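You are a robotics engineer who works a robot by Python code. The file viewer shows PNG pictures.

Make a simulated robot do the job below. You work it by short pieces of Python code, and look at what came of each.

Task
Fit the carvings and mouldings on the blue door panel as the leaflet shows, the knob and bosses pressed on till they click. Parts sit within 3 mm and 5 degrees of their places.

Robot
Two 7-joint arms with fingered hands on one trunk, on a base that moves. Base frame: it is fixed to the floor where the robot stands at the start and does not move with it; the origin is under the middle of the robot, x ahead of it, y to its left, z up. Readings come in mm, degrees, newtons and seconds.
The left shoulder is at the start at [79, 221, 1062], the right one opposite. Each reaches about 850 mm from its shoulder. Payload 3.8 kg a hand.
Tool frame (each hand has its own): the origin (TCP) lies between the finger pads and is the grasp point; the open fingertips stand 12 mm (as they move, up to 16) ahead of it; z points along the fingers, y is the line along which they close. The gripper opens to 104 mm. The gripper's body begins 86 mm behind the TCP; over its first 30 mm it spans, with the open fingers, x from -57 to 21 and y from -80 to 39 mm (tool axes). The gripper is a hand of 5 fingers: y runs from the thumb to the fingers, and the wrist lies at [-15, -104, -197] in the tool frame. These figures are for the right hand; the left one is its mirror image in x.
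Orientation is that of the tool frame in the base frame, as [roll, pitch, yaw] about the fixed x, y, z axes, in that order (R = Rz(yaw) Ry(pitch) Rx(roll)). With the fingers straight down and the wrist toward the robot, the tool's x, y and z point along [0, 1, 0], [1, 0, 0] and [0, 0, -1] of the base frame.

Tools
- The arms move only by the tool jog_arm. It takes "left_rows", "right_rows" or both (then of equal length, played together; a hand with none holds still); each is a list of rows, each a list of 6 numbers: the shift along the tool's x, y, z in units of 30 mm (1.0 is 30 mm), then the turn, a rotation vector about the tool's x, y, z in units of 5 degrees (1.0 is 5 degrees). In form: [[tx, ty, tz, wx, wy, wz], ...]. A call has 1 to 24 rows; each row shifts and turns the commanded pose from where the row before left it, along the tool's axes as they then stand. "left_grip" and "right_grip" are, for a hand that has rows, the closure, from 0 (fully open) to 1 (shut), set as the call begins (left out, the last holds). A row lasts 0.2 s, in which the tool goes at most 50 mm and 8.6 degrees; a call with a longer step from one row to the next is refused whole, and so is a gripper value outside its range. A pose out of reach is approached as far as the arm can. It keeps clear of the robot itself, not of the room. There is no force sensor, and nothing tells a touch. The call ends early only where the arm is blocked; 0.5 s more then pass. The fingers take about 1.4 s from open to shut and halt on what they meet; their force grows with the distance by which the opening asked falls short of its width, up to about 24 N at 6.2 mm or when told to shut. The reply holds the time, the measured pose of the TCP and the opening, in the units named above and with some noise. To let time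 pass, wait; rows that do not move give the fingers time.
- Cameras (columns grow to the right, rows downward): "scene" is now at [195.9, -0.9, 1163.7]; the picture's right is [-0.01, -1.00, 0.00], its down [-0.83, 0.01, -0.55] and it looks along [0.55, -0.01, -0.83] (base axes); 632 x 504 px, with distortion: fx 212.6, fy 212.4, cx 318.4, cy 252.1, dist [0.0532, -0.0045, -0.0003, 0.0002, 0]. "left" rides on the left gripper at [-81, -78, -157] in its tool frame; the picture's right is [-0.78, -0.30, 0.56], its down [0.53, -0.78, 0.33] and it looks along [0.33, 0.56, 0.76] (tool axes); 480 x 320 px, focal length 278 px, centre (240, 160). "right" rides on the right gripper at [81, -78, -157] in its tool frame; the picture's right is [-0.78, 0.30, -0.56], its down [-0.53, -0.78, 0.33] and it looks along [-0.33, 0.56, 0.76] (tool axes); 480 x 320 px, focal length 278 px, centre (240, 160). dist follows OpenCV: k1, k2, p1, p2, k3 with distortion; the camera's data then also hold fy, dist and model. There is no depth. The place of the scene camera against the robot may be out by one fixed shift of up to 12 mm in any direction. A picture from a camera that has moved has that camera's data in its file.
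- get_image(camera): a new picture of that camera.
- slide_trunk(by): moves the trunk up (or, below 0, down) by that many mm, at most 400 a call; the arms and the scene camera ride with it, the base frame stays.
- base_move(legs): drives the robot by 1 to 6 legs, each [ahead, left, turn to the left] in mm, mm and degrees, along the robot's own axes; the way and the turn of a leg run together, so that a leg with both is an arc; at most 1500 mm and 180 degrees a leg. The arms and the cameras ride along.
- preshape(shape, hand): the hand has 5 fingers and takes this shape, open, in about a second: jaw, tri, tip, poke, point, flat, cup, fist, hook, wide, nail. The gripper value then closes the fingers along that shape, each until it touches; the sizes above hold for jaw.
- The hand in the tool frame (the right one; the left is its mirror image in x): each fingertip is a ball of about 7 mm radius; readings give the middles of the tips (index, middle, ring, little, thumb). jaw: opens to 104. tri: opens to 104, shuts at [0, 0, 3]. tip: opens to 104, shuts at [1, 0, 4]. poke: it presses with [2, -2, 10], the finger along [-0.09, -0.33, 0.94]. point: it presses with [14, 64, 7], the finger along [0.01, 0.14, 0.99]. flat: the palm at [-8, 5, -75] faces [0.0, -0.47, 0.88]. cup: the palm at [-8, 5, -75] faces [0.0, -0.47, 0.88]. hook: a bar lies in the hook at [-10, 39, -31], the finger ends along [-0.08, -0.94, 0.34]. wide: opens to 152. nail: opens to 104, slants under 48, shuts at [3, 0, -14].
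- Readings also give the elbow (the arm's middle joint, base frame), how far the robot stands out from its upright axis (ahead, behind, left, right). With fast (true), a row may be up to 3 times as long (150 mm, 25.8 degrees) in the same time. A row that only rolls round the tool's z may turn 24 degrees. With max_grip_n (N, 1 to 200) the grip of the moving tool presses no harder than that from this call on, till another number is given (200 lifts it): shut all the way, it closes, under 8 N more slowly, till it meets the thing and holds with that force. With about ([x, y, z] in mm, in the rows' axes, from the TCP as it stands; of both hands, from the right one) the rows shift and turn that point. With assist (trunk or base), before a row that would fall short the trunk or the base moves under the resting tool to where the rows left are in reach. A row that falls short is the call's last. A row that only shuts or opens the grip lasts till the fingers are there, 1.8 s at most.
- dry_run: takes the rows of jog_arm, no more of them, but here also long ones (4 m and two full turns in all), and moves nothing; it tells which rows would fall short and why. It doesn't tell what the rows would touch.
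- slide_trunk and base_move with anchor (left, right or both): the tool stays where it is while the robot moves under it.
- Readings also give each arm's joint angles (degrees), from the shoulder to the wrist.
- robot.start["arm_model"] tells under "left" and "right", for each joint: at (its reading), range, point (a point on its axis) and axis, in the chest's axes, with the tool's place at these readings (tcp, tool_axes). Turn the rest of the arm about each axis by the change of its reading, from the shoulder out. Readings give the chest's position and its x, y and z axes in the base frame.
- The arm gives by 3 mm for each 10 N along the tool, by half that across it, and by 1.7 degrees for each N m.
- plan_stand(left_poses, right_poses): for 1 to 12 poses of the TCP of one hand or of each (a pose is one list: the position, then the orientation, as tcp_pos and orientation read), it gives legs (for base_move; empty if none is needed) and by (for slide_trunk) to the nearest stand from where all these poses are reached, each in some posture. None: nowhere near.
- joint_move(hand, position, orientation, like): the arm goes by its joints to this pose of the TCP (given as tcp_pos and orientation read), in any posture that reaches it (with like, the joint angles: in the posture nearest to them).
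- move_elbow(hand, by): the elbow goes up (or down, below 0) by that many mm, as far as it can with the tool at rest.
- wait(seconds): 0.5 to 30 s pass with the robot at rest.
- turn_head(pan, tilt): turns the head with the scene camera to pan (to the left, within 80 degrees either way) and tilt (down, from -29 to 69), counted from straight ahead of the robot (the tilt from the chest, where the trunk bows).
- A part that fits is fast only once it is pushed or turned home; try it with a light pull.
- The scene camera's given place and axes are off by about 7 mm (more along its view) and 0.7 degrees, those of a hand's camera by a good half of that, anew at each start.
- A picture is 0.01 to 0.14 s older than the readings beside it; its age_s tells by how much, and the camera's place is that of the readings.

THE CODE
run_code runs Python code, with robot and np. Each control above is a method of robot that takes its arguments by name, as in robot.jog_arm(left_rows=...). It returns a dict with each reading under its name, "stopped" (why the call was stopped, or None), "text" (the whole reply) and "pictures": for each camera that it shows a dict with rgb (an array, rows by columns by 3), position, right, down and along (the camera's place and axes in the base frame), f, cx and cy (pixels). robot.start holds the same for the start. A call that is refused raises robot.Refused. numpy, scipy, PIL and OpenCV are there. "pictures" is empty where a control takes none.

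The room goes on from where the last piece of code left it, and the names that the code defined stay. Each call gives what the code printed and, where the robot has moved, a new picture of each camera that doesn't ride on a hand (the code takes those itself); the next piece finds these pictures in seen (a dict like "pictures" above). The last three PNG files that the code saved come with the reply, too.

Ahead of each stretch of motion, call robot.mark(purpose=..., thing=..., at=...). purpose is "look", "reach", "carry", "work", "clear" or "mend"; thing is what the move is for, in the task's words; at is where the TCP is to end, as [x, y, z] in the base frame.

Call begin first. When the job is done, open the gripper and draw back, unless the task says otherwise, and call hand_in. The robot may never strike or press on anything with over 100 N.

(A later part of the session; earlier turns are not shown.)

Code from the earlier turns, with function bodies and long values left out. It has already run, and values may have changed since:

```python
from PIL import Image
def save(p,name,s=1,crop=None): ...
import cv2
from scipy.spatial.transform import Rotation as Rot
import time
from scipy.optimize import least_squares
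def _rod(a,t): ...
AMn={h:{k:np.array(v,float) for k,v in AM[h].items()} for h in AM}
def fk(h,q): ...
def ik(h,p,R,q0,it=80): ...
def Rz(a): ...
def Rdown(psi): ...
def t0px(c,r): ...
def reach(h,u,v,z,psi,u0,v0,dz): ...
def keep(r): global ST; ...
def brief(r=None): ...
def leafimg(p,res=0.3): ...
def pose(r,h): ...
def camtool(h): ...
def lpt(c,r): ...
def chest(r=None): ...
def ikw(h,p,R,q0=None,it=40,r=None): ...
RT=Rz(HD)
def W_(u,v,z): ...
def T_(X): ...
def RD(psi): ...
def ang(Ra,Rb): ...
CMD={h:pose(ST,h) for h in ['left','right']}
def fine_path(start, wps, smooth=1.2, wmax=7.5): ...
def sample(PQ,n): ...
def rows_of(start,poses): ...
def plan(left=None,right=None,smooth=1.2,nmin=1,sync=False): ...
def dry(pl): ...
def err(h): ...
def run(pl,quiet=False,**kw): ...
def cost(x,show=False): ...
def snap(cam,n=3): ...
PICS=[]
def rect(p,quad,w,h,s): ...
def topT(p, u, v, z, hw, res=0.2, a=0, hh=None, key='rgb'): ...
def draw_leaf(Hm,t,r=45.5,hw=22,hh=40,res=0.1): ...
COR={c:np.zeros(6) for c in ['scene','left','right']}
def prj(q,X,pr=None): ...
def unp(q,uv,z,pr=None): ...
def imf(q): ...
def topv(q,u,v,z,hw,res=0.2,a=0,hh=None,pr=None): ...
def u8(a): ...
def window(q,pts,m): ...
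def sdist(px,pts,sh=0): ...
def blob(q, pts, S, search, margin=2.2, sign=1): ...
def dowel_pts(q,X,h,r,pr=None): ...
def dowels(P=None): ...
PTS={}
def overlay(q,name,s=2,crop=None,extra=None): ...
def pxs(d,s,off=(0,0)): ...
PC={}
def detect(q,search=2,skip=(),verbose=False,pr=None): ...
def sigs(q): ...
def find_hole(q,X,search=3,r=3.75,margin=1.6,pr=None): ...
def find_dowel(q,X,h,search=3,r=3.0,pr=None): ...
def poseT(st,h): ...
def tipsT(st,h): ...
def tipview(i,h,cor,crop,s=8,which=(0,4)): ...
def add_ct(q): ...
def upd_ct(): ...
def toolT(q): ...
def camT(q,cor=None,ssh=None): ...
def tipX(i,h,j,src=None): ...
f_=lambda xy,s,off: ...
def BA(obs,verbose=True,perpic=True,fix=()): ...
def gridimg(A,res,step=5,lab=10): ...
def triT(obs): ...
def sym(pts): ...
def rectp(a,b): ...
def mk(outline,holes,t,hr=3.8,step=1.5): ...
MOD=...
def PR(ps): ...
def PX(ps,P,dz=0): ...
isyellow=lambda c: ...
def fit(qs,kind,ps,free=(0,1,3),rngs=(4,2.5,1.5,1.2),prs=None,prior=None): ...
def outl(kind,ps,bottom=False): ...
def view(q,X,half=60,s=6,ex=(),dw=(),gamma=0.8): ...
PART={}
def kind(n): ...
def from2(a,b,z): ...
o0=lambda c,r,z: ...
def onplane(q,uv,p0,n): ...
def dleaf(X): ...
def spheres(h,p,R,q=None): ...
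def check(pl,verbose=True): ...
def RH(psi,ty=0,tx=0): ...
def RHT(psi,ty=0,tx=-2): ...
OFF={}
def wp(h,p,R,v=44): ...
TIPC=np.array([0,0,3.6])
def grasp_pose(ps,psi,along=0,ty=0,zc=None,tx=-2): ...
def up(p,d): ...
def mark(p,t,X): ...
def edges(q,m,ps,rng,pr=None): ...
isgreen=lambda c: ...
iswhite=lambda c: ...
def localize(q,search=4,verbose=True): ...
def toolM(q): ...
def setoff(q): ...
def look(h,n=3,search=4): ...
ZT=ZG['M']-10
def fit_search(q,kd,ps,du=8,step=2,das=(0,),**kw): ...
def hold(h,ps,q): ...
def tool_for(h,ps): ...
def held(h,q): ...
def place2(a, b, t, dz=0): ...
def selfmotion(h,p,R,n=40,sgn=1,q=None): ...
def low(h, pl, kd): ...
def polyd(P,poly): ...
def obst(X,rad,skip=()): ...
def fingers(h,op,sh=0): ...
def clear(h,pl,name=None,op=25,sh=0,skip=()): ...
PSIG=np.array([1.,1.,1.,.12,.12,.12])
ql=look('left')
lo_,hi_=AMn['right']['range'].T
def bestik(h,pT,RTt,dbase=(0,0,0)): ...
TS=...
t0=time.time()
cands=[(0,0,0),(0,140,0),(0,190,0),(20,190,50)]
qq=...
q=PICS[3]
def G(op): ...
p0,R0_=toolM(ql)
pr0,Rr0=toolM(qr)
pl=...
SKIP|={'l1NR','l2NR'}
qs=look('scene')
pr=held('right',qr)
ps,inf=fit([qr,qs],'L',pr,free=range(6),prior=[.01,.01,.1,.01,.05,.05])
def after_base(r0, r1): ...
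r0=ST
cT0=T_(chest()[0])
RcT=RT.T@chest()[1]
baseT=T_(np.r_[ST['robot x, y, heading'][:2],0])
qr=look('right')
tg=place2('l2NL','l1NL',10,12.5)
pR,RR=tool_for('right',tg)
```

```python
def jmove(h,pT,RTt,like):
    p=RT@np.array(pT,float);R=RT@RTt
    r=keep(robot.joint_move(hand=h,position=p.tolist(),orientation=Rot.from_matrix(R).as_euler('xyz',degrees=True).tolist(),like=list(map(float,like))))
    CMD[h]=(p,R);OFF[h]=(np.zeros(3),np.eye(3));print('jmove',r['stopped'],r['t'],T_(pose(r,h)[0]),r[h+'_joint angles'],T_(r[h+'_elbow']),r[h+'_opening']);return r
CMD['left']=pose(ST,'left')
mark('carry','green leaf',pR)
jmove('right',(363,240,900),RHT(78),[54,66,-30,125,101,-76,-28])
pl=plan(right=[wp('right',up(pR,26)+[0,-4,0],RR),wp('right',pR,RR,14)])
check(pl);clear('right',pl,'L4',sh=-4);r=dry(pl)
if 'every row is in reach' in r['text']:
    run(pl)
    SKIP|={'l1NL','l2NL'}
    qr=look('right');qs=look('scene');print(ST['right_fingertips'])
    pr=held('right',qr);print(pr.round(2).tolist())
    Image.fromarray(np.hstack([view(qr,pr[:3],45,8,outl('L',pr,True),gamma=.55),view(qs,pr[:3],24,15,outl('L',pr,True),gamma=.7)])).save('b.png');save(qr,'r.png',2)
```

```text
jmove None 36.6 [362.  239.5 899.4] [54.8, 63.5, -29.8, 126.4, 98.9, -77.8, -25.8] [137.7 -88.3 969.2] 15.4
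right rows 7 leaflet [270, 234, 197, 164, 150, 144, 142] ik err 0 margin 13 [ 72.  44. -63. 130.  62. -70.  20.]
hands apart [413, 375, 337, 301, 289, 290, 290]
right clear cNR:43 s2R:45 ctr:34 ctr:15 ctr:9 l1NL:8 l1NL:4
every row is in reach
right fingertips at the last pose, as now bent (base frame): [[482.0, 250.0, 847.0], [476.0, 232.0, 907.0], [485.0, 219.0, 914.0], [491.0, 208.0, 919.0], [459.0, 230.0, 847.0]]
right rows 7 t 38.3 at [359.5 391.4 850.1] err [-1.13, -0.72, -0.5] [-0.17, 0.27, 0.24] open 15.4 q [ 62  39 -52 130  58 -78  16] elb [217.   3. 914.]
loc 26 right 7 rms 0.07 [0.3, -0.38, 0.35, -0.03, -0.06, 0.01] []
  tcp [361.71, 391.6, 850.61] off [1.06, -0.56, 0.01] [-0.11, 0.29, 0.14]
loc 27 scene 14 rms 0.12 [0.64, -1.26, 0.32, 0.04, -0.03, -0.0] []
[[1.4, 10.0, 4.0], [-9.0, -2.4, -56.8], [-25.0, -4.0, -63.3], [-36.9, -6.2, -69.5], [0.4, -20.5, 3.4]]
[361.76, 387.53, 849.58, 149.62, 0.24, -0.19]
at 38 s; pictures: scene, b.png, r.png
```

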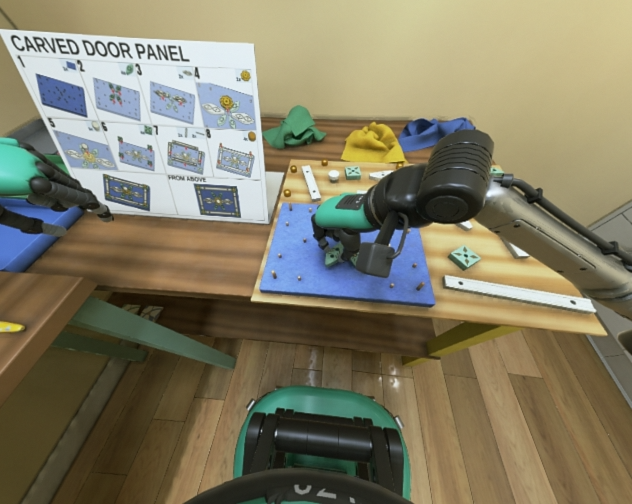

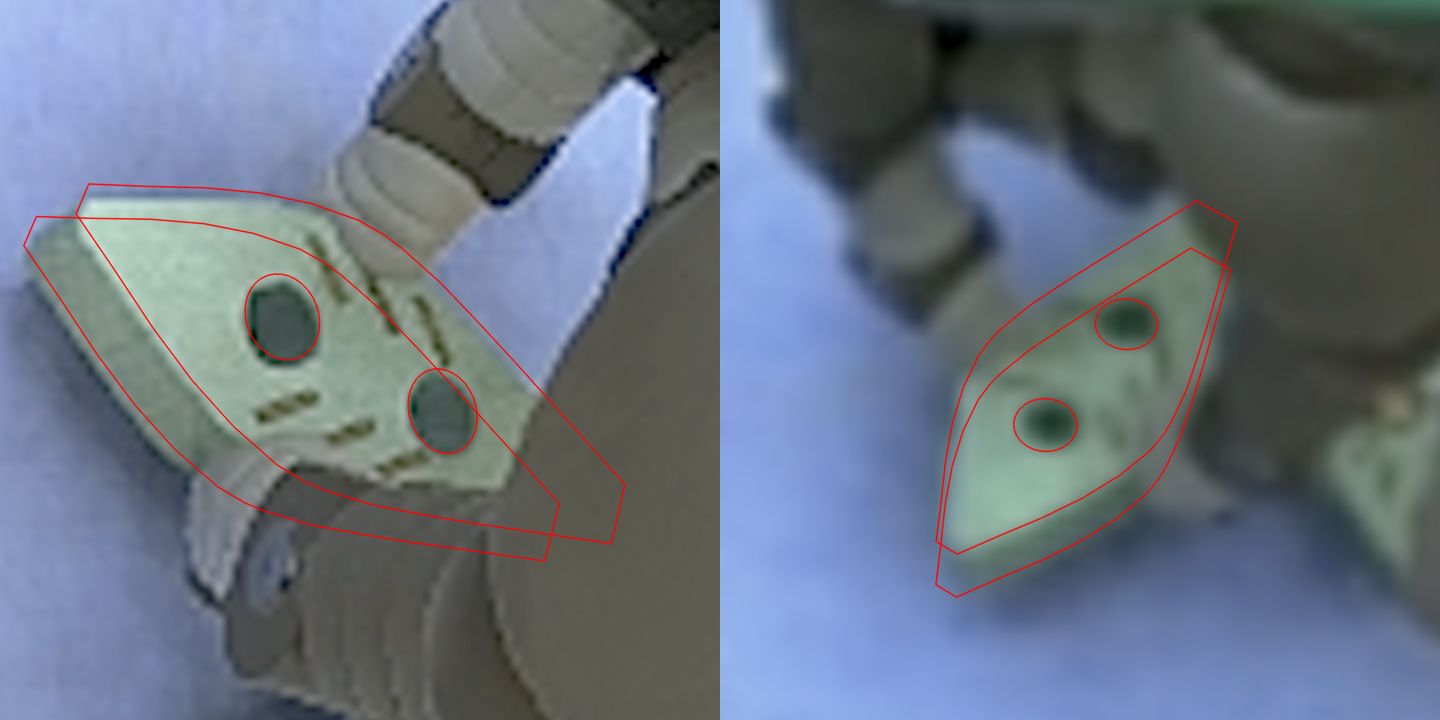

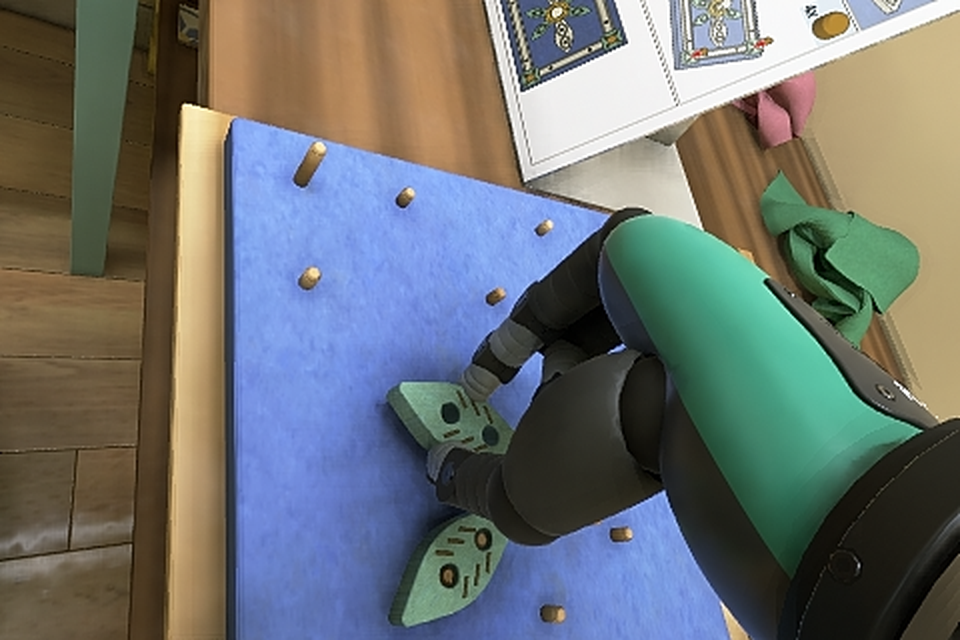

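```python
def mpts(m):
    if 'P3' not in m:
        o=m['kind']==0
        m['P3']=np.r_[np.c_[m['P'],np.zeros(len(m['P']))],np.c_[m['P'][o],np.full(o.sum(),-m['t'])]]
        m['N3']=np.c_[np.r_[m['N'],m['N'][o]],np.zeros(len(m['P3']))];m['K3']=np.r_[m['kind'],np.full(o.sum(),2)]
    return m['P3'],m['N3'],m['K3']
def P3X(ps,P): o,R=PR(ps);return o+P@R.T
def edges(q,m,ps,rng,pr=None,avoid=None):
    sigs(q);P,Nn,K=mpts(m);pr=pr or camT(q);X=P3X(ps,P);Nw=Nn@PR(ps)[1].T;Tw=np.cross(Nw,PR(ps)[1][:,2])
    a=prj(q,X,pr);tg=prj(q,X+0.3*Tw,pr)-a;b=prj(q,X+0.3*Nw,pr)-a
    n=tg[:,::-1]*[1,-1];n/=np.linalg.norm(n,axis=1,keepdims=True)+1e-9;n*=np.sign((n*b).sum(1))[:,None]
    side=((prj(q,X-PR(ps)[1][:,2]*m['t']*np.where(K==2,-1,1)[:,None],pr)-a)*n).sum(1)*np.where(K==2,-1,1)  # px of side face seen
    s=np.arange(-rng-3,rng+3.01,0.25);xy=(a[:,None]+n[:,None]*s[None,:,None]).astype(np.float32)
    c=np.maximum(cv2.remap(q['Sl'].astype(np.float32),xy[...,0],xy[...,1],cv2.INTER_CUBIC),0);h,w=q['rgb'].shape[:2]
    d=c[:,4:]-c[:,:-4];g=np.linalg.norm(d,axis=2);sm=s[2:-2]
    dark=(K==1)|((K==0)&(side>1.5));g=np.where(dark[:,None]&(d.sum(2)>0),0,g)
    pk=np.zeros_like(g,bool);pk[:,1:-1]=(g[:,1:-1]>=g[:,:-2])&(g[:,1:-1]>=g[:,2:])
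    g2=np.sqrt(g)*pk*(np.abs(sm)<=rng)*np.exp(-0.5*(sm/(rng*1.0))**2)
    k=np.clip(g2.argmax(1),8,len(sm)-9);ar=np.arange(len(k));g0,g1,g3=g[ar,k-1],g[ar,k],g[ar,k+1]
    off=sm[k]+0.25*np.clip(0.5*(g0-g3)/(g0-2*g1+g3-1e-9),-1,1)
    cin=c[ar,k+2-7];cout=c[ar,k+2+7]
    ok=(g2.max(1)>0)&(g1>np.maximum(3,0.1*np.linalg.norm(cin,axis=1)))&(a[:,0]>3)&(a[:,0]<w-4)&(a[:,1]>3)&(a[:,1]<h-4)
    ok&=np.where(K==2,(side>4)&m['test2'](cin),m['test'](cin))&~((K==0)&(side>0.4)&(side<1.5))
    if avoid is not None:
        for Xa,r in avoid:
            ca=prj(q,Xa,pr);ok&=np.linalg.norm(a-ca,axis=1)>r*q['f']/np.linalg.norm(Xa-pr[0])
    return a+n*off[:,None],n,ok
for k in 'LC': MOD[k]['test2']=lambda c:(c[:,1]>1.15*c[:,0])&(c[:,1]>c[:,2])&(c[:,1]>5)
for k in ('S','ML','MS'): MOD[k]['test2']=lambda c:(c.min(1)>0.45*c.max(1))&(c[:,1]>12)
MOD['R']['test2']=lambda c:(c[:,2]<0.3*c[:,1])&(c[:,1]>10)
def fit(qs,kind,ps,free=(0,1,3),rngs=(4,2.5,1.5,1.2),prs=None,prior=None,avoid=None,holes=True,bottom=True):
    m=MOD[kind];ps=np.array(ps,float);free=list(free);qs=qs if isinstance(qs,list) else [qs];prs=prs or [camT(q) for q in qs];ps0=ps.copy();P,Nn,K=mpts(m)
    use_=(K==0)|((K==1)&holes)|((K==2)&bottom);wt=np.where(K==2,0.5,1.)
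    for rng in rngs:
        E=[edges(q,m,ps,rng*(0.7 if q['cam']=='scene' and rng>1.5 else 1),pr,avoid) for q,pr in zip(qs,prs)];E=[(e,n,ok&use_) for e,n,ok in E]
        def f(x):
            p=ps.copy();p[free]=x[:len(free)];X=P3X(p,P);r=[]
            for j,(q,pr,(e,n,ok)) in enumerate(zip(qs,prs,E)): r.append(((((prj(q,X,pr)-e)*n).sum(1)+np.where(K==1,x[len(free)+2*j+1],x[len(free)+2*j]))*wt*(0.7 if q['cam']=='scene' else 1))[ok])
            r.append(x[len(free):]*np.tile([4,1],len(qs)));r.append((x[:len(free)]-ps0[free])*(0.01 if prior is None else np.array(prior)))
            return np.concatenate(r)
        o=least_squares(f,np.r_[ps[free],np.zeros(2*len(qs))],loss='cauchy',f_scale=max(0.3,rng/5));ps[free]=o.x[:len(free)]
    n=sum(e[2].sum() for e in E);r=o.fun[:n];inl=np.abs(r)<0.6
    sd=np.sqrt(np.diag(np.linalg.pinv(o.jac.T@o.jac)))[:len(free)]*0.3
    return ps,dict(n=int(inl.sum()),per=[int(e[2].sum()) for e in E],rms=round(float(np.sqrt((r[inl]**2).mean())),2) if inl.any() else 9,sd=sd.round(2).tolist(),grow=o.x[len(free):].round(2).tolist())
def fit_search(q,kd,ps,du=8,step=2,das=(0,),**kw):
    best=None;m=MOD[kd];P,Nn,K=mpts(m)
    for a in das:
      for x in np.arange(-du,du+.1,step):
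        for y in np.arange(-du,du+.1,step):
            p=np.array(ps,float);p[0]+=x;p[1]+=y;p[3]+=a;e,n,ok=edges(q,m,p,2,None,kw.get('avoid'))
            d=np.abs(((prj(q,P3X(p,P))-e)*n).sum(1));sc=(ok*np.exp(-0.5*(d/1.5)**2)*np.where(K==1,2,np.where(K==2,.5,1))).sum()
            if best is None or sc>best[0]: best=(sc,p)
    return fit(q,kd,best[1],**kw)
def tipsM(q,which=(0,4),r=8.5):
    p,R=toolM(q);return [(p+R@np.array(ST[q['cam']+'_fingertips'][j]),r) for j in which]
av=tipsM(qr)
for qq in ([qr],[qr,qs]):
    ps,inf=fit(qq,'L',pr,free=range(6),rngs=(3,2,1.5,1.2),prior=[.01,.01,.15,.01,.03,.03],avoid=av);print(ps.round(2).tolist(),inf)
print(fit([qr],'L',PART['L1'],free=(0,1,2,3),holes=False))
print(place2('l2NL','l1NL',10))
Image.fromarray(np.hstack([view(qr,pr[:3],45,8,outl('L',ps,True),gamma=.55),view(qs,pr[:3],24,15,outl('L',ps,True),gamma=.7)])).save('b.png')
```

```text
[361.69, 386.93, 849.49, 151.57, 0.68, -1.61] {'n': 74, 'per': [75], 'rms': 0.18, 'sd': [0.72, 0.22, 1.05, 0.53, 0.94, 0.96], 'grow': [-0.04, -0.19]}
[362.06, 387.03, 849.03, 151.39, 0.95, -1.19] {'n': 147, 'per': [76, 74], 'rms': 0.19, 'sd': [0.4, 0.13, 0.59, 0.42, 0.87, 0.69], 'grow': [0.0, -0.19, -0.08, 0.02]}
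(array([ 360.8,  344. ,  835.6, -150.8]), {'n': 72, 'per': [72], 'rms': 0.19, 'sd': [0.48, 0.12, 0.84, 0.22], 'grow': [0.01, 0.0]})
[360.7 388.1 837.1 149.5]
at 38 s; pictures: b.png
```

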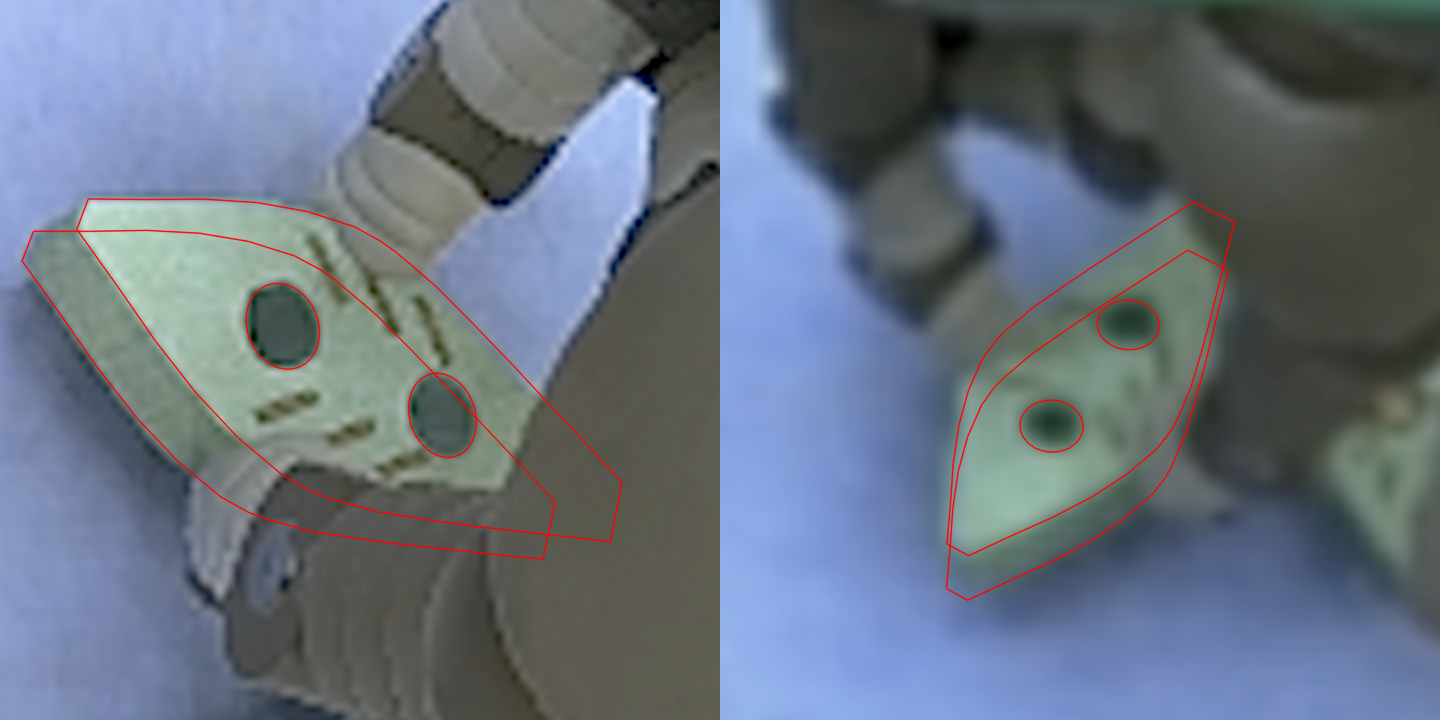

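```python
hold('right',np.r_[ps[:4],0,0],qr)
def lower(h,tgf,dz1,dz2,v=4):
    t1=tool_for(h,tgf(dz1));t2=tool_for(h,tgf(dz2));return plan(**{h:[wp(h,*t1,1.6),wp(h,*t2,v)]},smooth=0.6),t2
tgf=lambda dz:place2('l2NL','l1NL',10,dz)
pl,t2=lower('right',tgf,10.5,0.6)
mark('carry','green leaf',t2[0]);run(pl)
qr=look('right');qs=look('scene');ql=snap('left');print(ST['right_fingertips'])
pr=held('right',qr);print('pred',pr.round(2).tolist())
ps,inf=fit([qr,qs],'L',pr,free=range(6),rngs=(3,2,1.5,1.2),prior=[.01,.01,.15,.01,.03,.03],avoid=tipsM(qr));print(ps.round(2).tolist(),inf)
Image.fromarray(np.hstack([view(qr,pr[:3],45,8,outl('L',ps,True),gamma=.55),view(qs,pr[:3],24,15,outl('L',ps,True),gamma=.7)])).save('b.png');save(ql,'l.png',2)
```

```text
right rows 5 t 39.6 at [359.1 393.6 839.7] err [-0.3, 0.41, 0.47] [0.01, -0.2, -0.04] open 15.4 q [ 60  39 -54 131  54 -77  18] elb [214.   3. 909.]
loc 28 right 6 rms 0.07 [0.68, -0.44, 1.13, 0.02, 0.03, -0.03] []
  tcp [360.61, 393.34, 840.0] off [1.17, 0.1, 0.76] [-0.0, -0.2, -0.05]
loc 29 scene 14 rms 0.14 [0.68, -1.39, 0.34, 0.03, -0.04, -0.0] []
[[1.4, 10.0, 4.0], [-9.0, -2.4, -56.8], [-25.0, -4.0, -63.3], [-36.9, -6.2, -69.5], [0.4, -20.5, 3.4]]
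pred [360.8, 388.76, 838.41, 149.29, -0.34, 0.36]
[360.57, 388.68, 838.69, 149.44, 0.8, -1.17] {'n': 131, 'per': [73, 61], 'rms': 0.18, 'sd': [0.44, 0.12, 0.63, 0.42, 0.9, 0.71], 'grow': [-0.01, -0.24, -0.05, -0.06]}
at 40 s; pictures: scene, b.png, l.png
```

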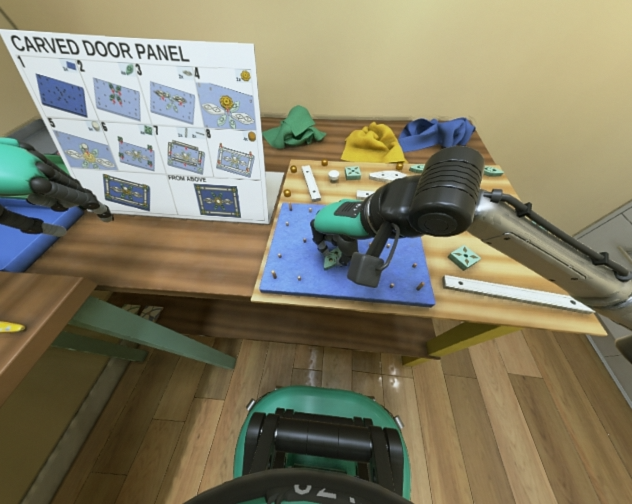

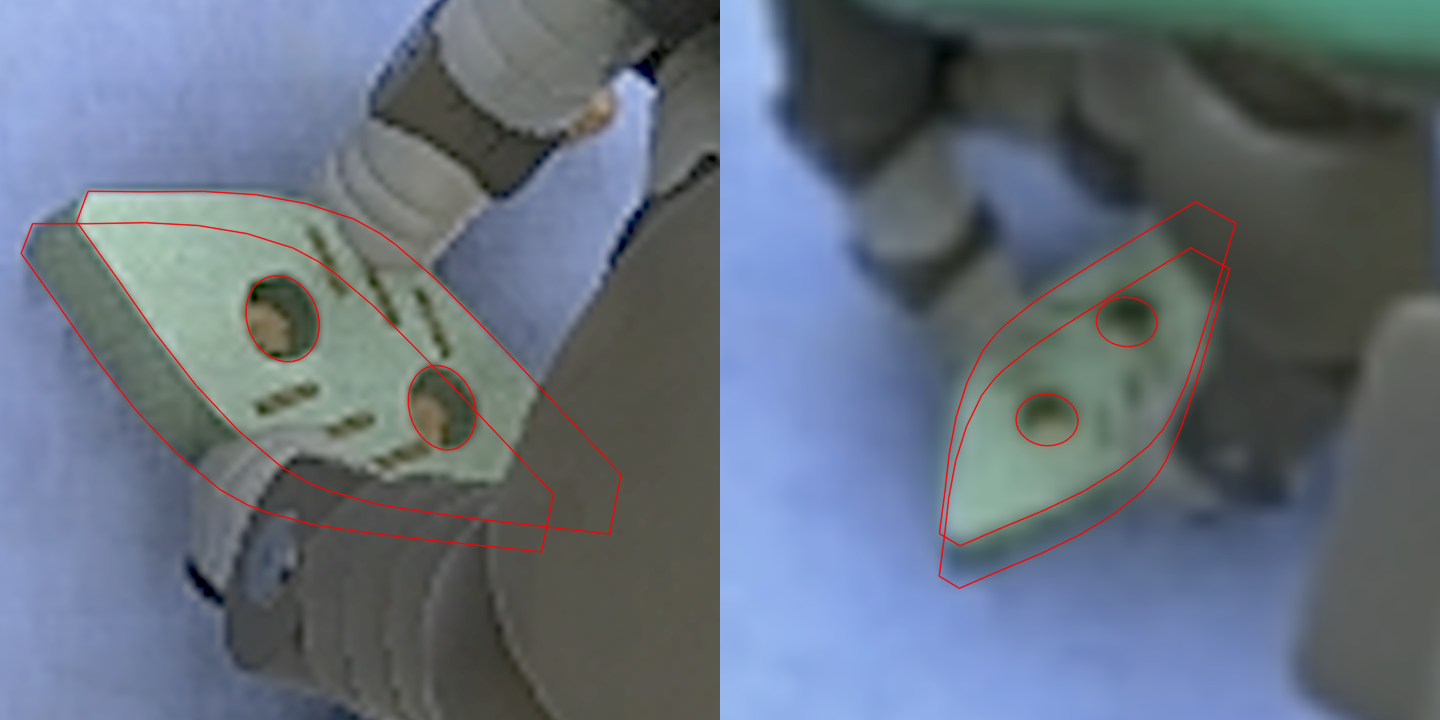

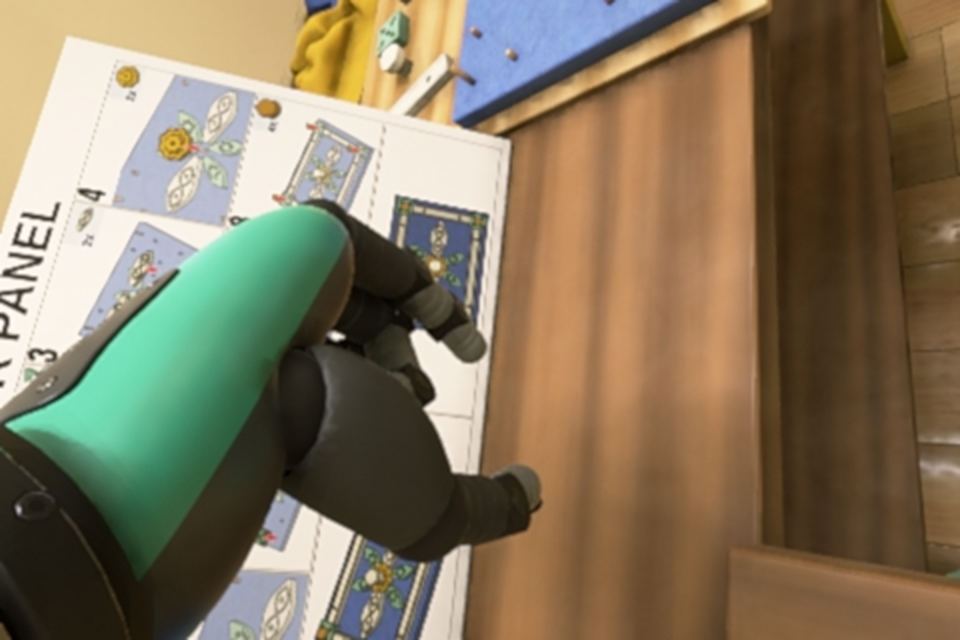

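```python
def grasp_pose(ps,psi,along=0,ty=0,zc=None,tx=-0.7):
    R=RHT(psi,ty,tx);c=PX(ps,np.array([[along,0.]]))[0];c[2]=ZT+9.0 if zc is None else zc
    return c-R@TIPC,R
def release(h,op,thing):
    p0=T_(CMD[h][0]);mark('clear',thing,p0)
    keep(robot.jog_arm(**{h+'_rows':[[0]*6],h+'_grip':G(op)}));print('open',ST[h+'_opening'],ST['t'])
def cur(h): return T_(CMD[h][0])+OFF[h][0],OFF[h][1]@RT.T@CMD[h][1]
def go(pl,**kw):
    r=robot.dry_run(**{h+'_rows':rows_of(CMD[h],pl[h][:24]) for h in pl})
    if 'every row is in reach' not in r['text']: print(r['text']);raise RuntimeError('not in reach')
    return run(pl,**kw)
h='right'
PART['L4']=place2('l2NL','l1NL',10)
release(h,41,'green leaf')
p0,R0_=cur(h);g=grasp_pose(PART['L3'],PART['L3'][3]+90,2.5)
pl=plan(right=[wp(h,up(p0,18),R0_,14),wp(h,up(p0,48)+[5,-15,0],R0_,35),wp(h,up(g[0],50)+[-15,20,0],g[1]),wp(h,up(g[0],24),g[1],25)])
check(pl);clear(h,pl,op=41)
mark('reach','green leaf',g[0]);go(pl)
qr=look('right');qs=look('scene')
print(fit(qs,'L',PART['L4'],holes=False))
ps,inf=fit(qr,'L',PART['L3'],avoid=tipsM(qr));print(ps.round(2).tolist(),PART['L3'],inf)
Image.fromarray(np.hstack([view(qr,ps[:3],70,5,outl('L',ps,True),gamma=.7),view(qs,PART['L4'][:3],25,14,gamma=.8)])).save('b.png')
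```

```text
open 47.6 41.3
right rows 16 leaflet [140, 146, 162, 177, 199, 229, 263, 299, 302, 309, 321, 338, 359, 382, 397, 402] ik err 0 margin 13 [ 86.  47. -63.  66.  50. -68.  41.]
hands apart [289, 290, 303, 339, 374, 392, 411, 433, 456, 483, 513, 546, 582, 615, 631, 635]
right clear panel:3 L4:6 L1:20 ctr:21 ctr:26 s2R:38 cFR:29 cFR:28 cFR:40 S2:47 C2:44 R:42 R:42 L3:37 L3:23 L3:20
right rows 16 t 45.7 at [665.1   6.7 844.3] err [1.92, -0.19, -1.64] [0.07, -0.02, 0.09] open 40.9 q [ 76  41 -42  66  38 -74  34] elb [242.  -8. 972.]
loc: nothing seen
  tcp [662.87, 6.27, 845.53] off [-0.31, -0.59, -0.41] [0.08, 0.05, 0.09]
loc 32 scene 32 rms 0.11 [0.8, -1.61, 0.33, -0.02, -0.05, -0.01] []
(array([361.4, 388.2, 837.1, 147.6]), {'n': 51, 'per': [51], 'rms': 0.09, 'sd': [0.34, 0.35, 0.78], 'grow': [-0.0, 0.0]})
[663.31, 8.39, 820.1, -111.66] [ 665.3    9.3  820.1 -112.2] {'n': 119, 'per': [121], 'rms': 0.17, 'sd': [0.05, 0.06, 0.19], 'grow': [-0.13, -0.2]}
at 46 s; pictures: scene, b.png
```

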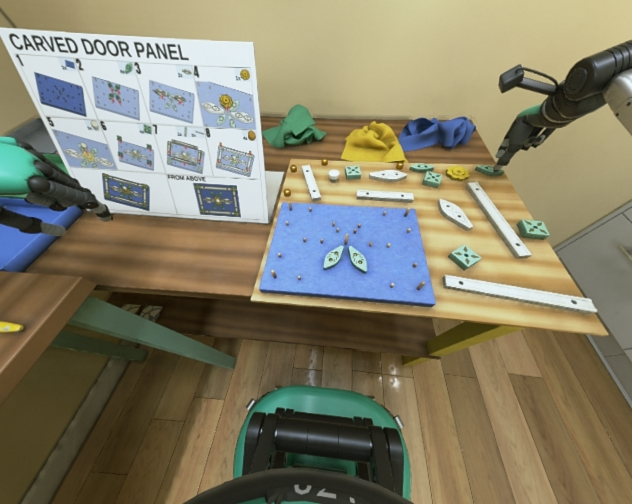

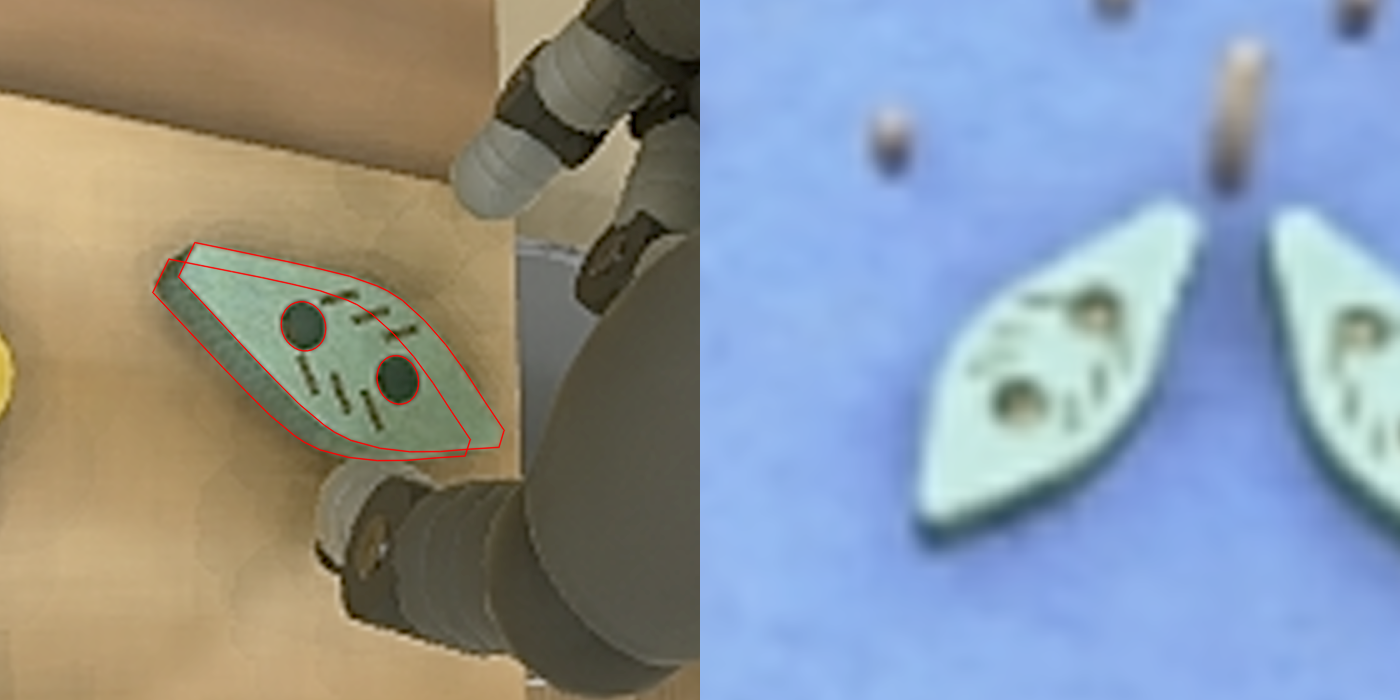

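```python
PLACED={'L1','L4'};MOVING=set()
def localize(q,search=4,verbose=True,parts=True):
    i=q['id'];PC[i]=np.zeros(6);D=dowels();A={k:X+[0,0,h/2] for k,(X,h) in D.items()};c=q['cam'];hh,ww=q['rgb'].shape[:2]
    names=[]
    if parts:
        for n,ps in PART.items():
            uv=prj(q,ps[:3])
            if n not in MOVING and n not in PLACED and -40<uv[0]<ww+40 and -40<uv[1]<hh+40: names.append(n)
    av=tipsM(q,r=9) if c!='scene' else None;ob=[]
    for s,rng in ((search,4),(0,2.5),(1,1.3)):
        if s: ob=[o for o in detect(q,s,SKIP|set(PTS))]
        X=np.array([A[o[1]] for o in ob]).reshape(-1,3);uv=np.array([o[2] for o in ob]).reshape(-1,2);E=[]
        for n in names:
            m=MOD[kind(n)];e,nn,ok=edges(q,m,PART[n],rng if c!='scene' else min(rng,2),None,av);ok&=mpts(m)[2]<2
            if ok.sum()>=15: E.append((n,P3X(PART[n],mpts(m)[0])[ok],e[ok],nn[ok],0.28*np.sqrt(max(1,ok.sum()/6))))
        if not ob and not E: break
        def f(x,parts=False):
            pr=camT(q,COR[c]+x);a=(prj(q,X,pr)-uv) if ob else np.zeros((0,2));b=[((prj(q,XX,pr)-e)*nn).sum(1) for n,XX,e,nn,sg in E]
            if parts: return a,b
            rb=lambda r,k:np.sign(r)*k*np.sqrt(np.log1p((r/k)**2))
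            return np.concatenate([rb(a.ravel(),max(.5,rng/3))/0.15]+[rb(r,rng/3)/e[4] for r,e in zip(b,E)]+[x/PSIG])
        o=least_squares(f,PC[i]);PC[i]=o.x
    if not ob and not E: q['obs']=[];print('loc: nothing seen');return
    a,b=f(o.x,True);q['obs']=[x for x,e in zip(ob,a) if np.abs(e).max()<0.6]
    J=o.jac;Rq=q['R0'];C=np.linalg.inv(J.T@J);q['cov']=C
    if verbose: print('loc',i,c,'dowels',len(ob),'rms %.2f'%(np.sqrt((a**2).mean()) if ob else 0),PC[i].round(2).tolist(),' '.join('%s:%d/%.2f'%(e[0],len(r),np.median(np.abs(r))) for e,r in zip(E,b)))
localize(qr);setoff(qr);print(toolM(qr)[0])
ps,inf=fit(qr,'L',PART['L3'],avoid=tipsM(qr));print(ps.round(2).tolist(),inf)
def descend_close(h,name,g,force=5,thing=''):
    p0,R0_=cur(h)
    pl=plan(**{h:[wp(h,np.r_[g[0][:2],min(p0[2]-2,g[0][2]+14)],g[1],12),wp(h,g[0],g[1],8)]},smooth=0.8);clear(h,pl,op=ST[h+'_opening'],skip=('panel',) if name is None else ())
    mark('reach',thing,g[0]);run(pl)
    q=look(h);return q
def close(h,name,force=5):
    keep(robot.jog_arm(**{h+'_rows':[[0]*6],h+'_grip':1.0},max_grip_n=force));print('closed',ST[h+'_opening'],np.array(ST[h+'_fingertips'])[[0,4]].tolist(),ST['t']);MOVING.add(name)
    return look(h)
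g=grasp_pose(ps,ps[3]+90,2.5);print(g[0])
qr=descend_close(h,'L3',g,thing='green leaf')
ps,inf=fit(qr,'L',ps,avoid=tipsM(qr));print(ps.round(2).tolist(),inf);p,R=toolM(qr);print('leaf in tool',(PX(ps,np.array([[2.5,0]]))[0]-p)@R)
assert inf['n']>50 and np.abs(((PX(ps,np.array([[2.5,0]]))[0]-p)@R)[:2]).max()<3
qr=close(h,'L3')
ps,inf=fit_search(qr,'L',ps,du=4,avoid=tipsM(qr));print(ps.round(2).tolist(),inf);hold(h,ps,qr)
Image.fromarray(view(qr,ps[:3],50,7,outl('L',ps,True),gamma=.7)).save('b.png')
```

```text
loc 31 right dowels 0 rms 0.00 [-0.58, -1.53, 0.98, 0.08, -0.02, 0.03] L3:102/0.20 R:78/0.33
[665.    6.7 845. ]
[665.3, 9.08, 820.1, -111.6] {'n': 119, 'per': [121], 'rms': 0.17, 'sd': [0.05, 0.06, 0.18], 'grow': [-0.18, -0.18]}
[664.3   6.8 822.7]
right clear L3:15 L3:10 L3:8 L3:8
right rows 4 t 46.7 at [663.5   6.8 823. ] err [0.98, -0.13, -0.66] [0.19, 0.15, 0.22] open 40.9 q [ 74  41 -42  66  37 -71  35] elb [237. -11. 959.]
loc 33 right dowels 0 rms 0.00 [-0.3, -1.66, 1.1, 0.08, -0.01, 0.03] L3:87/0.24 R:82/0.39
  tcp [664.35, 6.66, 823.26] off [1.79, -0.31, -0.4] [0.26, 0.12, 0.16]
[665.32, 9.14, 820.1, -111.65] {'n': 105, 'per': [106], 'rms': 0.19, 'sd': [0.05, 0.07, 0.2], 'grow': [-0.25, -0.05]}
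leaf in tool [ 0.2 -0.   3.2]
closed 18.9 [[0.9, 13.7, 4.6], [-0.6, -21.7, 3.5]] 48.2
loc 34 right dowels 0 rms 0.00 [-0.16, -1.72, 0.88, 0.07, 0.01, 0.03] R:82/0.35
  tcp [664.05, 6.39, 823.26] off [1.49, -0.57, -0.4] [0.23, 0.14, 0.13]
[662.26, 10.14, 820.1, -110.83] {'n': 88, 'per': [88], 'rms': 0.18, 'sd': [0.06, 0.07, 0.23], 'grow': [-0.21, -0.12]}
at 48 s; pictures: scene, b.png
```

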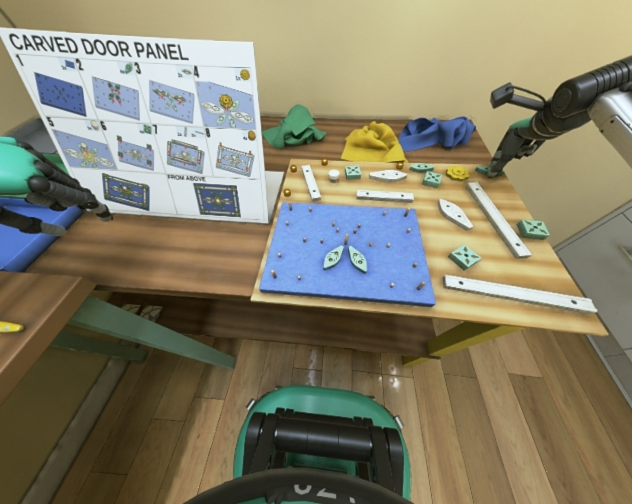

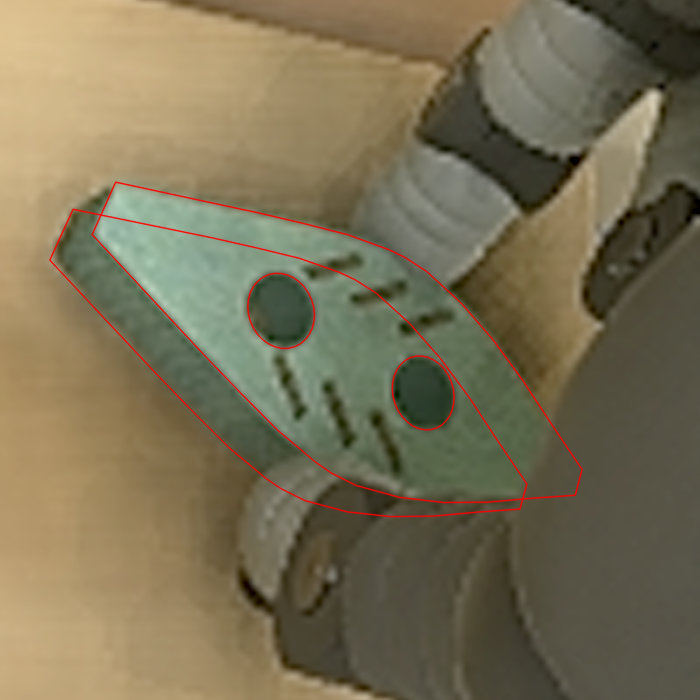

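```python
def carry_plan(h,tg,zt=880,via=(),lift=14):
    p0,R0_=cur(h);pT,RTg=tool_for(h,tg);d=pT-p0;d[2]=0;d/=np.linalg.norm(d)
    w=[wp(h,up(p0,lift),R0_,10),wp(h,np.r_[(p0+d*15)[:2],zt],R0_,30)]+[wp(h,*v) for v in via]+[wp(h,np.r_[(pT-d*3)[:2],max(zt,pT[2]+24)],RTg),wp(h,pT,RTg,14)]
    return plan(**{h:w}),pT
def measure(h,name,zprior=.15,tprior=.03,tgt=None,save_=True,half=45,usescene=True):
    q=look(h);s=look('scene');pr=held(h,q);kd=kind(name);av=tipsM(q)
    ps,inf=fit([q,s] if usescene else [q],kd,pr,free=range(6),rngs=(4,3,2,1.5,1.2),prior=[.01,.01,zprior,.01,tprior,tprior],avoid=av)
    print('tips',np.array(ST[h+'_fingertips'])[[0,4]].tolist(),ST[h+'_opening']);print('pred',pr.round(2).tolist());print('meas',ps.round(2).tolist(),inf)
    if tgt is not None: print('targ',np.round(tgt,2).tolist())
    if save_: Image.fromarray(np.hstack([view(q,ps[:3],half,360//half,outl(kd,ps,True),gamma=.6),view(s,ps[:3],half*8//15,360//(half*8//15),outl(kd,ps,True),gamma=.7)][:2])).save('b.png')
    return q,s,ps
tgf=lambda dz:place2('l2FR','l1FR',10,dz)
pl,pT=carry_plan(h,tgf(13),876)
check(pl);clear(h,pl,'L3',sh=-4)
mark('carry','green leaf',pT);go(pl)
SKIP|={'l1FR','l2FR'}
qr,qs,ps=measure(h,'L3',tgt=tgf(0))
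```

```text
right rows 17 leaflet [402, 401, 393, 376, 354, 336, 322, 311, 302, 297, 267, 233, 200, 171, 157, 154, 153] ik err 0 margin 28 [ 79.  47. -64. 116.  74. -66.   6.]
hands apart [634, 633, 626, 606, 573, 543, 516, 491, 469, 449, 430, 413, 396, 367, 349, 347, 347]
right clear R:24 R:23 R:23 R:31 R:41 R:41 C2:39 C2:41 S2:43 cFR:28 cFR:15 cFR:14 cFR:21 mlFR:28 ctr:13 l1FR:9 l1FR:5
right rows 17 t 52.1 at [440.  345.  852.4] err [1.13, -0.17, -1.22] [-0.32, 0.19, 0.11] open 18.1 q [ 65  40 -48 116  67 -77   2] elb [221.  -0. 925.]
loc 35 right dowels 10 rms 0.10 [0.59, -0.25, 0.83, -0.17, 0.12, 0.01] MS1:72/0.21 MS2:60/0.15
  tcp [440.35, 345.28, 852.46] off [1.44, 0.12, -1.16] [-0.38, 0.18, -0.04]
loc 36 scene dowels 12 rms 0.14 [0.15, -1.29, 0.74, 0.02, 0.02, -0.02] S2:159/0.09 MS1:119/0.08 MS2:22/0.55 ML1:215/0.11 ML2:216/0.14 C1:28/0.25 C2:22/0.19 C3:87/0.11 C4:109/0.10 R:44/0.26
tips [[0.9, 13.7, 4.6], [0.9, -21.6, 3.7]] 18.1
pred [436.36, 344.13, 849.32, -30.68, -0.55, -0.27]
meas [435.54, 344.78, 849.96, -33.2, -0.74, 0.19] {'n': 182, 'per': [93, 90], 'rms': 0.16, 'sd': [0.32, 0.09, 0.49, 0.38, 0.74, 0.61], 'grow': [-0.32, -0.13, -0.09, 0.11]}
targ [436.4, 343.46, 837.06, -30.52]
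at 52 s; pictures: scene, b.png
```

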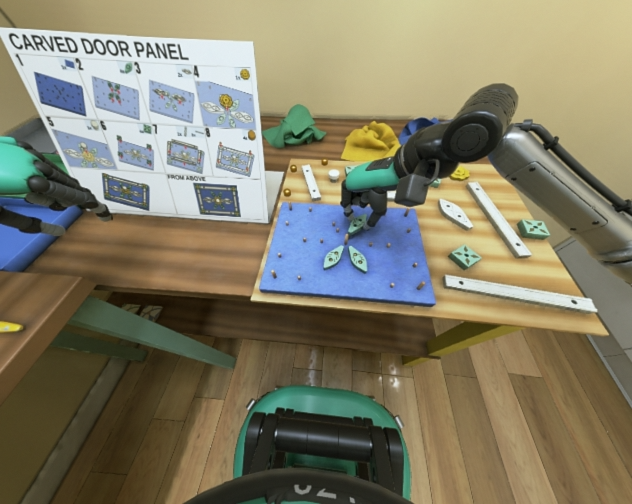

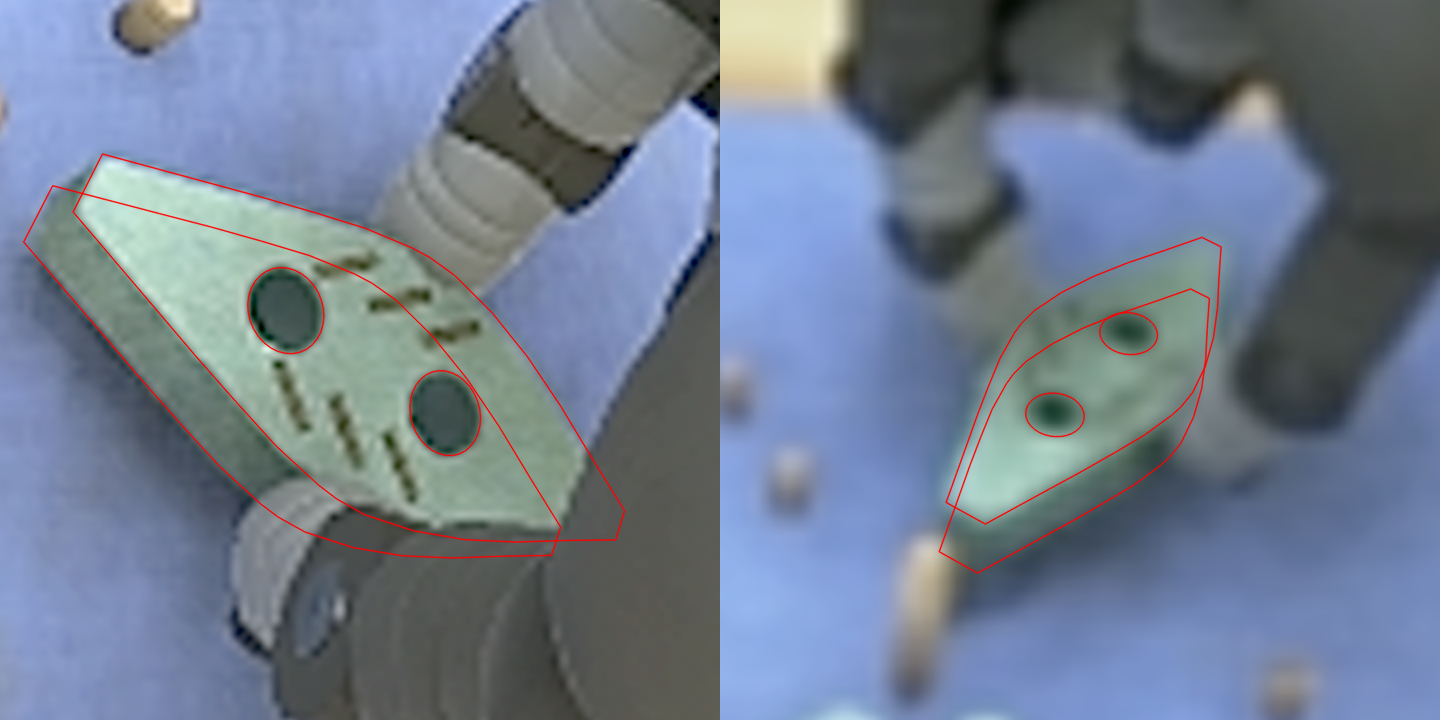

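```python
hold(h,np.r_[ps[:4],0,0],qr)
pl,t2=lower(h,tgf,10.5,0.2)
mark('carry','green leaf',t2[0]);run(pl)
qr,qs,ps=measure(h,'L3',tgt=tgf(0))
```

```text
right rows 5 t 53.6 at [440.5 344.3 840.8] err [0.76, 0.25, -0.12] [-0.19, 0.01, 0.03] open 16.5 q [ 64  40 -48 115  68 -76  -2] elb [216.  -5. 921.]
loc 37 right dowels 9 rms 0.11 [0.95, -0.28, 1.15, -0.08, 0.04, 0.06] MS1:61/0.25 MS2:53/0.13
  tcp [440.55, 343.67, 841.0] off [0.8, -0.4, 0.08] [-0.33, -0.04, -0.15]
loc 38 scene dowels 11 rms 0.11 [0.46, -1.2, 0.51, 0.04, -0.02, -0.01] S2:159/0.09 MS1:119/0.10 MS2:23/0.24 ML1:215/0.10 ML2:216/0.13 C1:71/0.18 C3:87/0.11 C4:109/0.07 R:41/0.25
tips [[0.7, 14.8, 4.4], [0.9, -21.6, 3.7]] 16.5
pred [435.77, 342.96, 838.49, -30.63, 0.16, -0.17]
meas [435.9, 343.01, 838.27, -30.18, -0.27, 0.57] {'n': 178, 'per': [88, 92], 'rms': 0.16, 'sd': [0.32, 0.1, 0.48, 0.37, 0.75, 0.6], 'grow': [-0.27, -0.18, -0.06, -0.1]}
targ [436.4, 343.46, 837.06, -30.52]
at 54 s; pictures: scene, b.png
```

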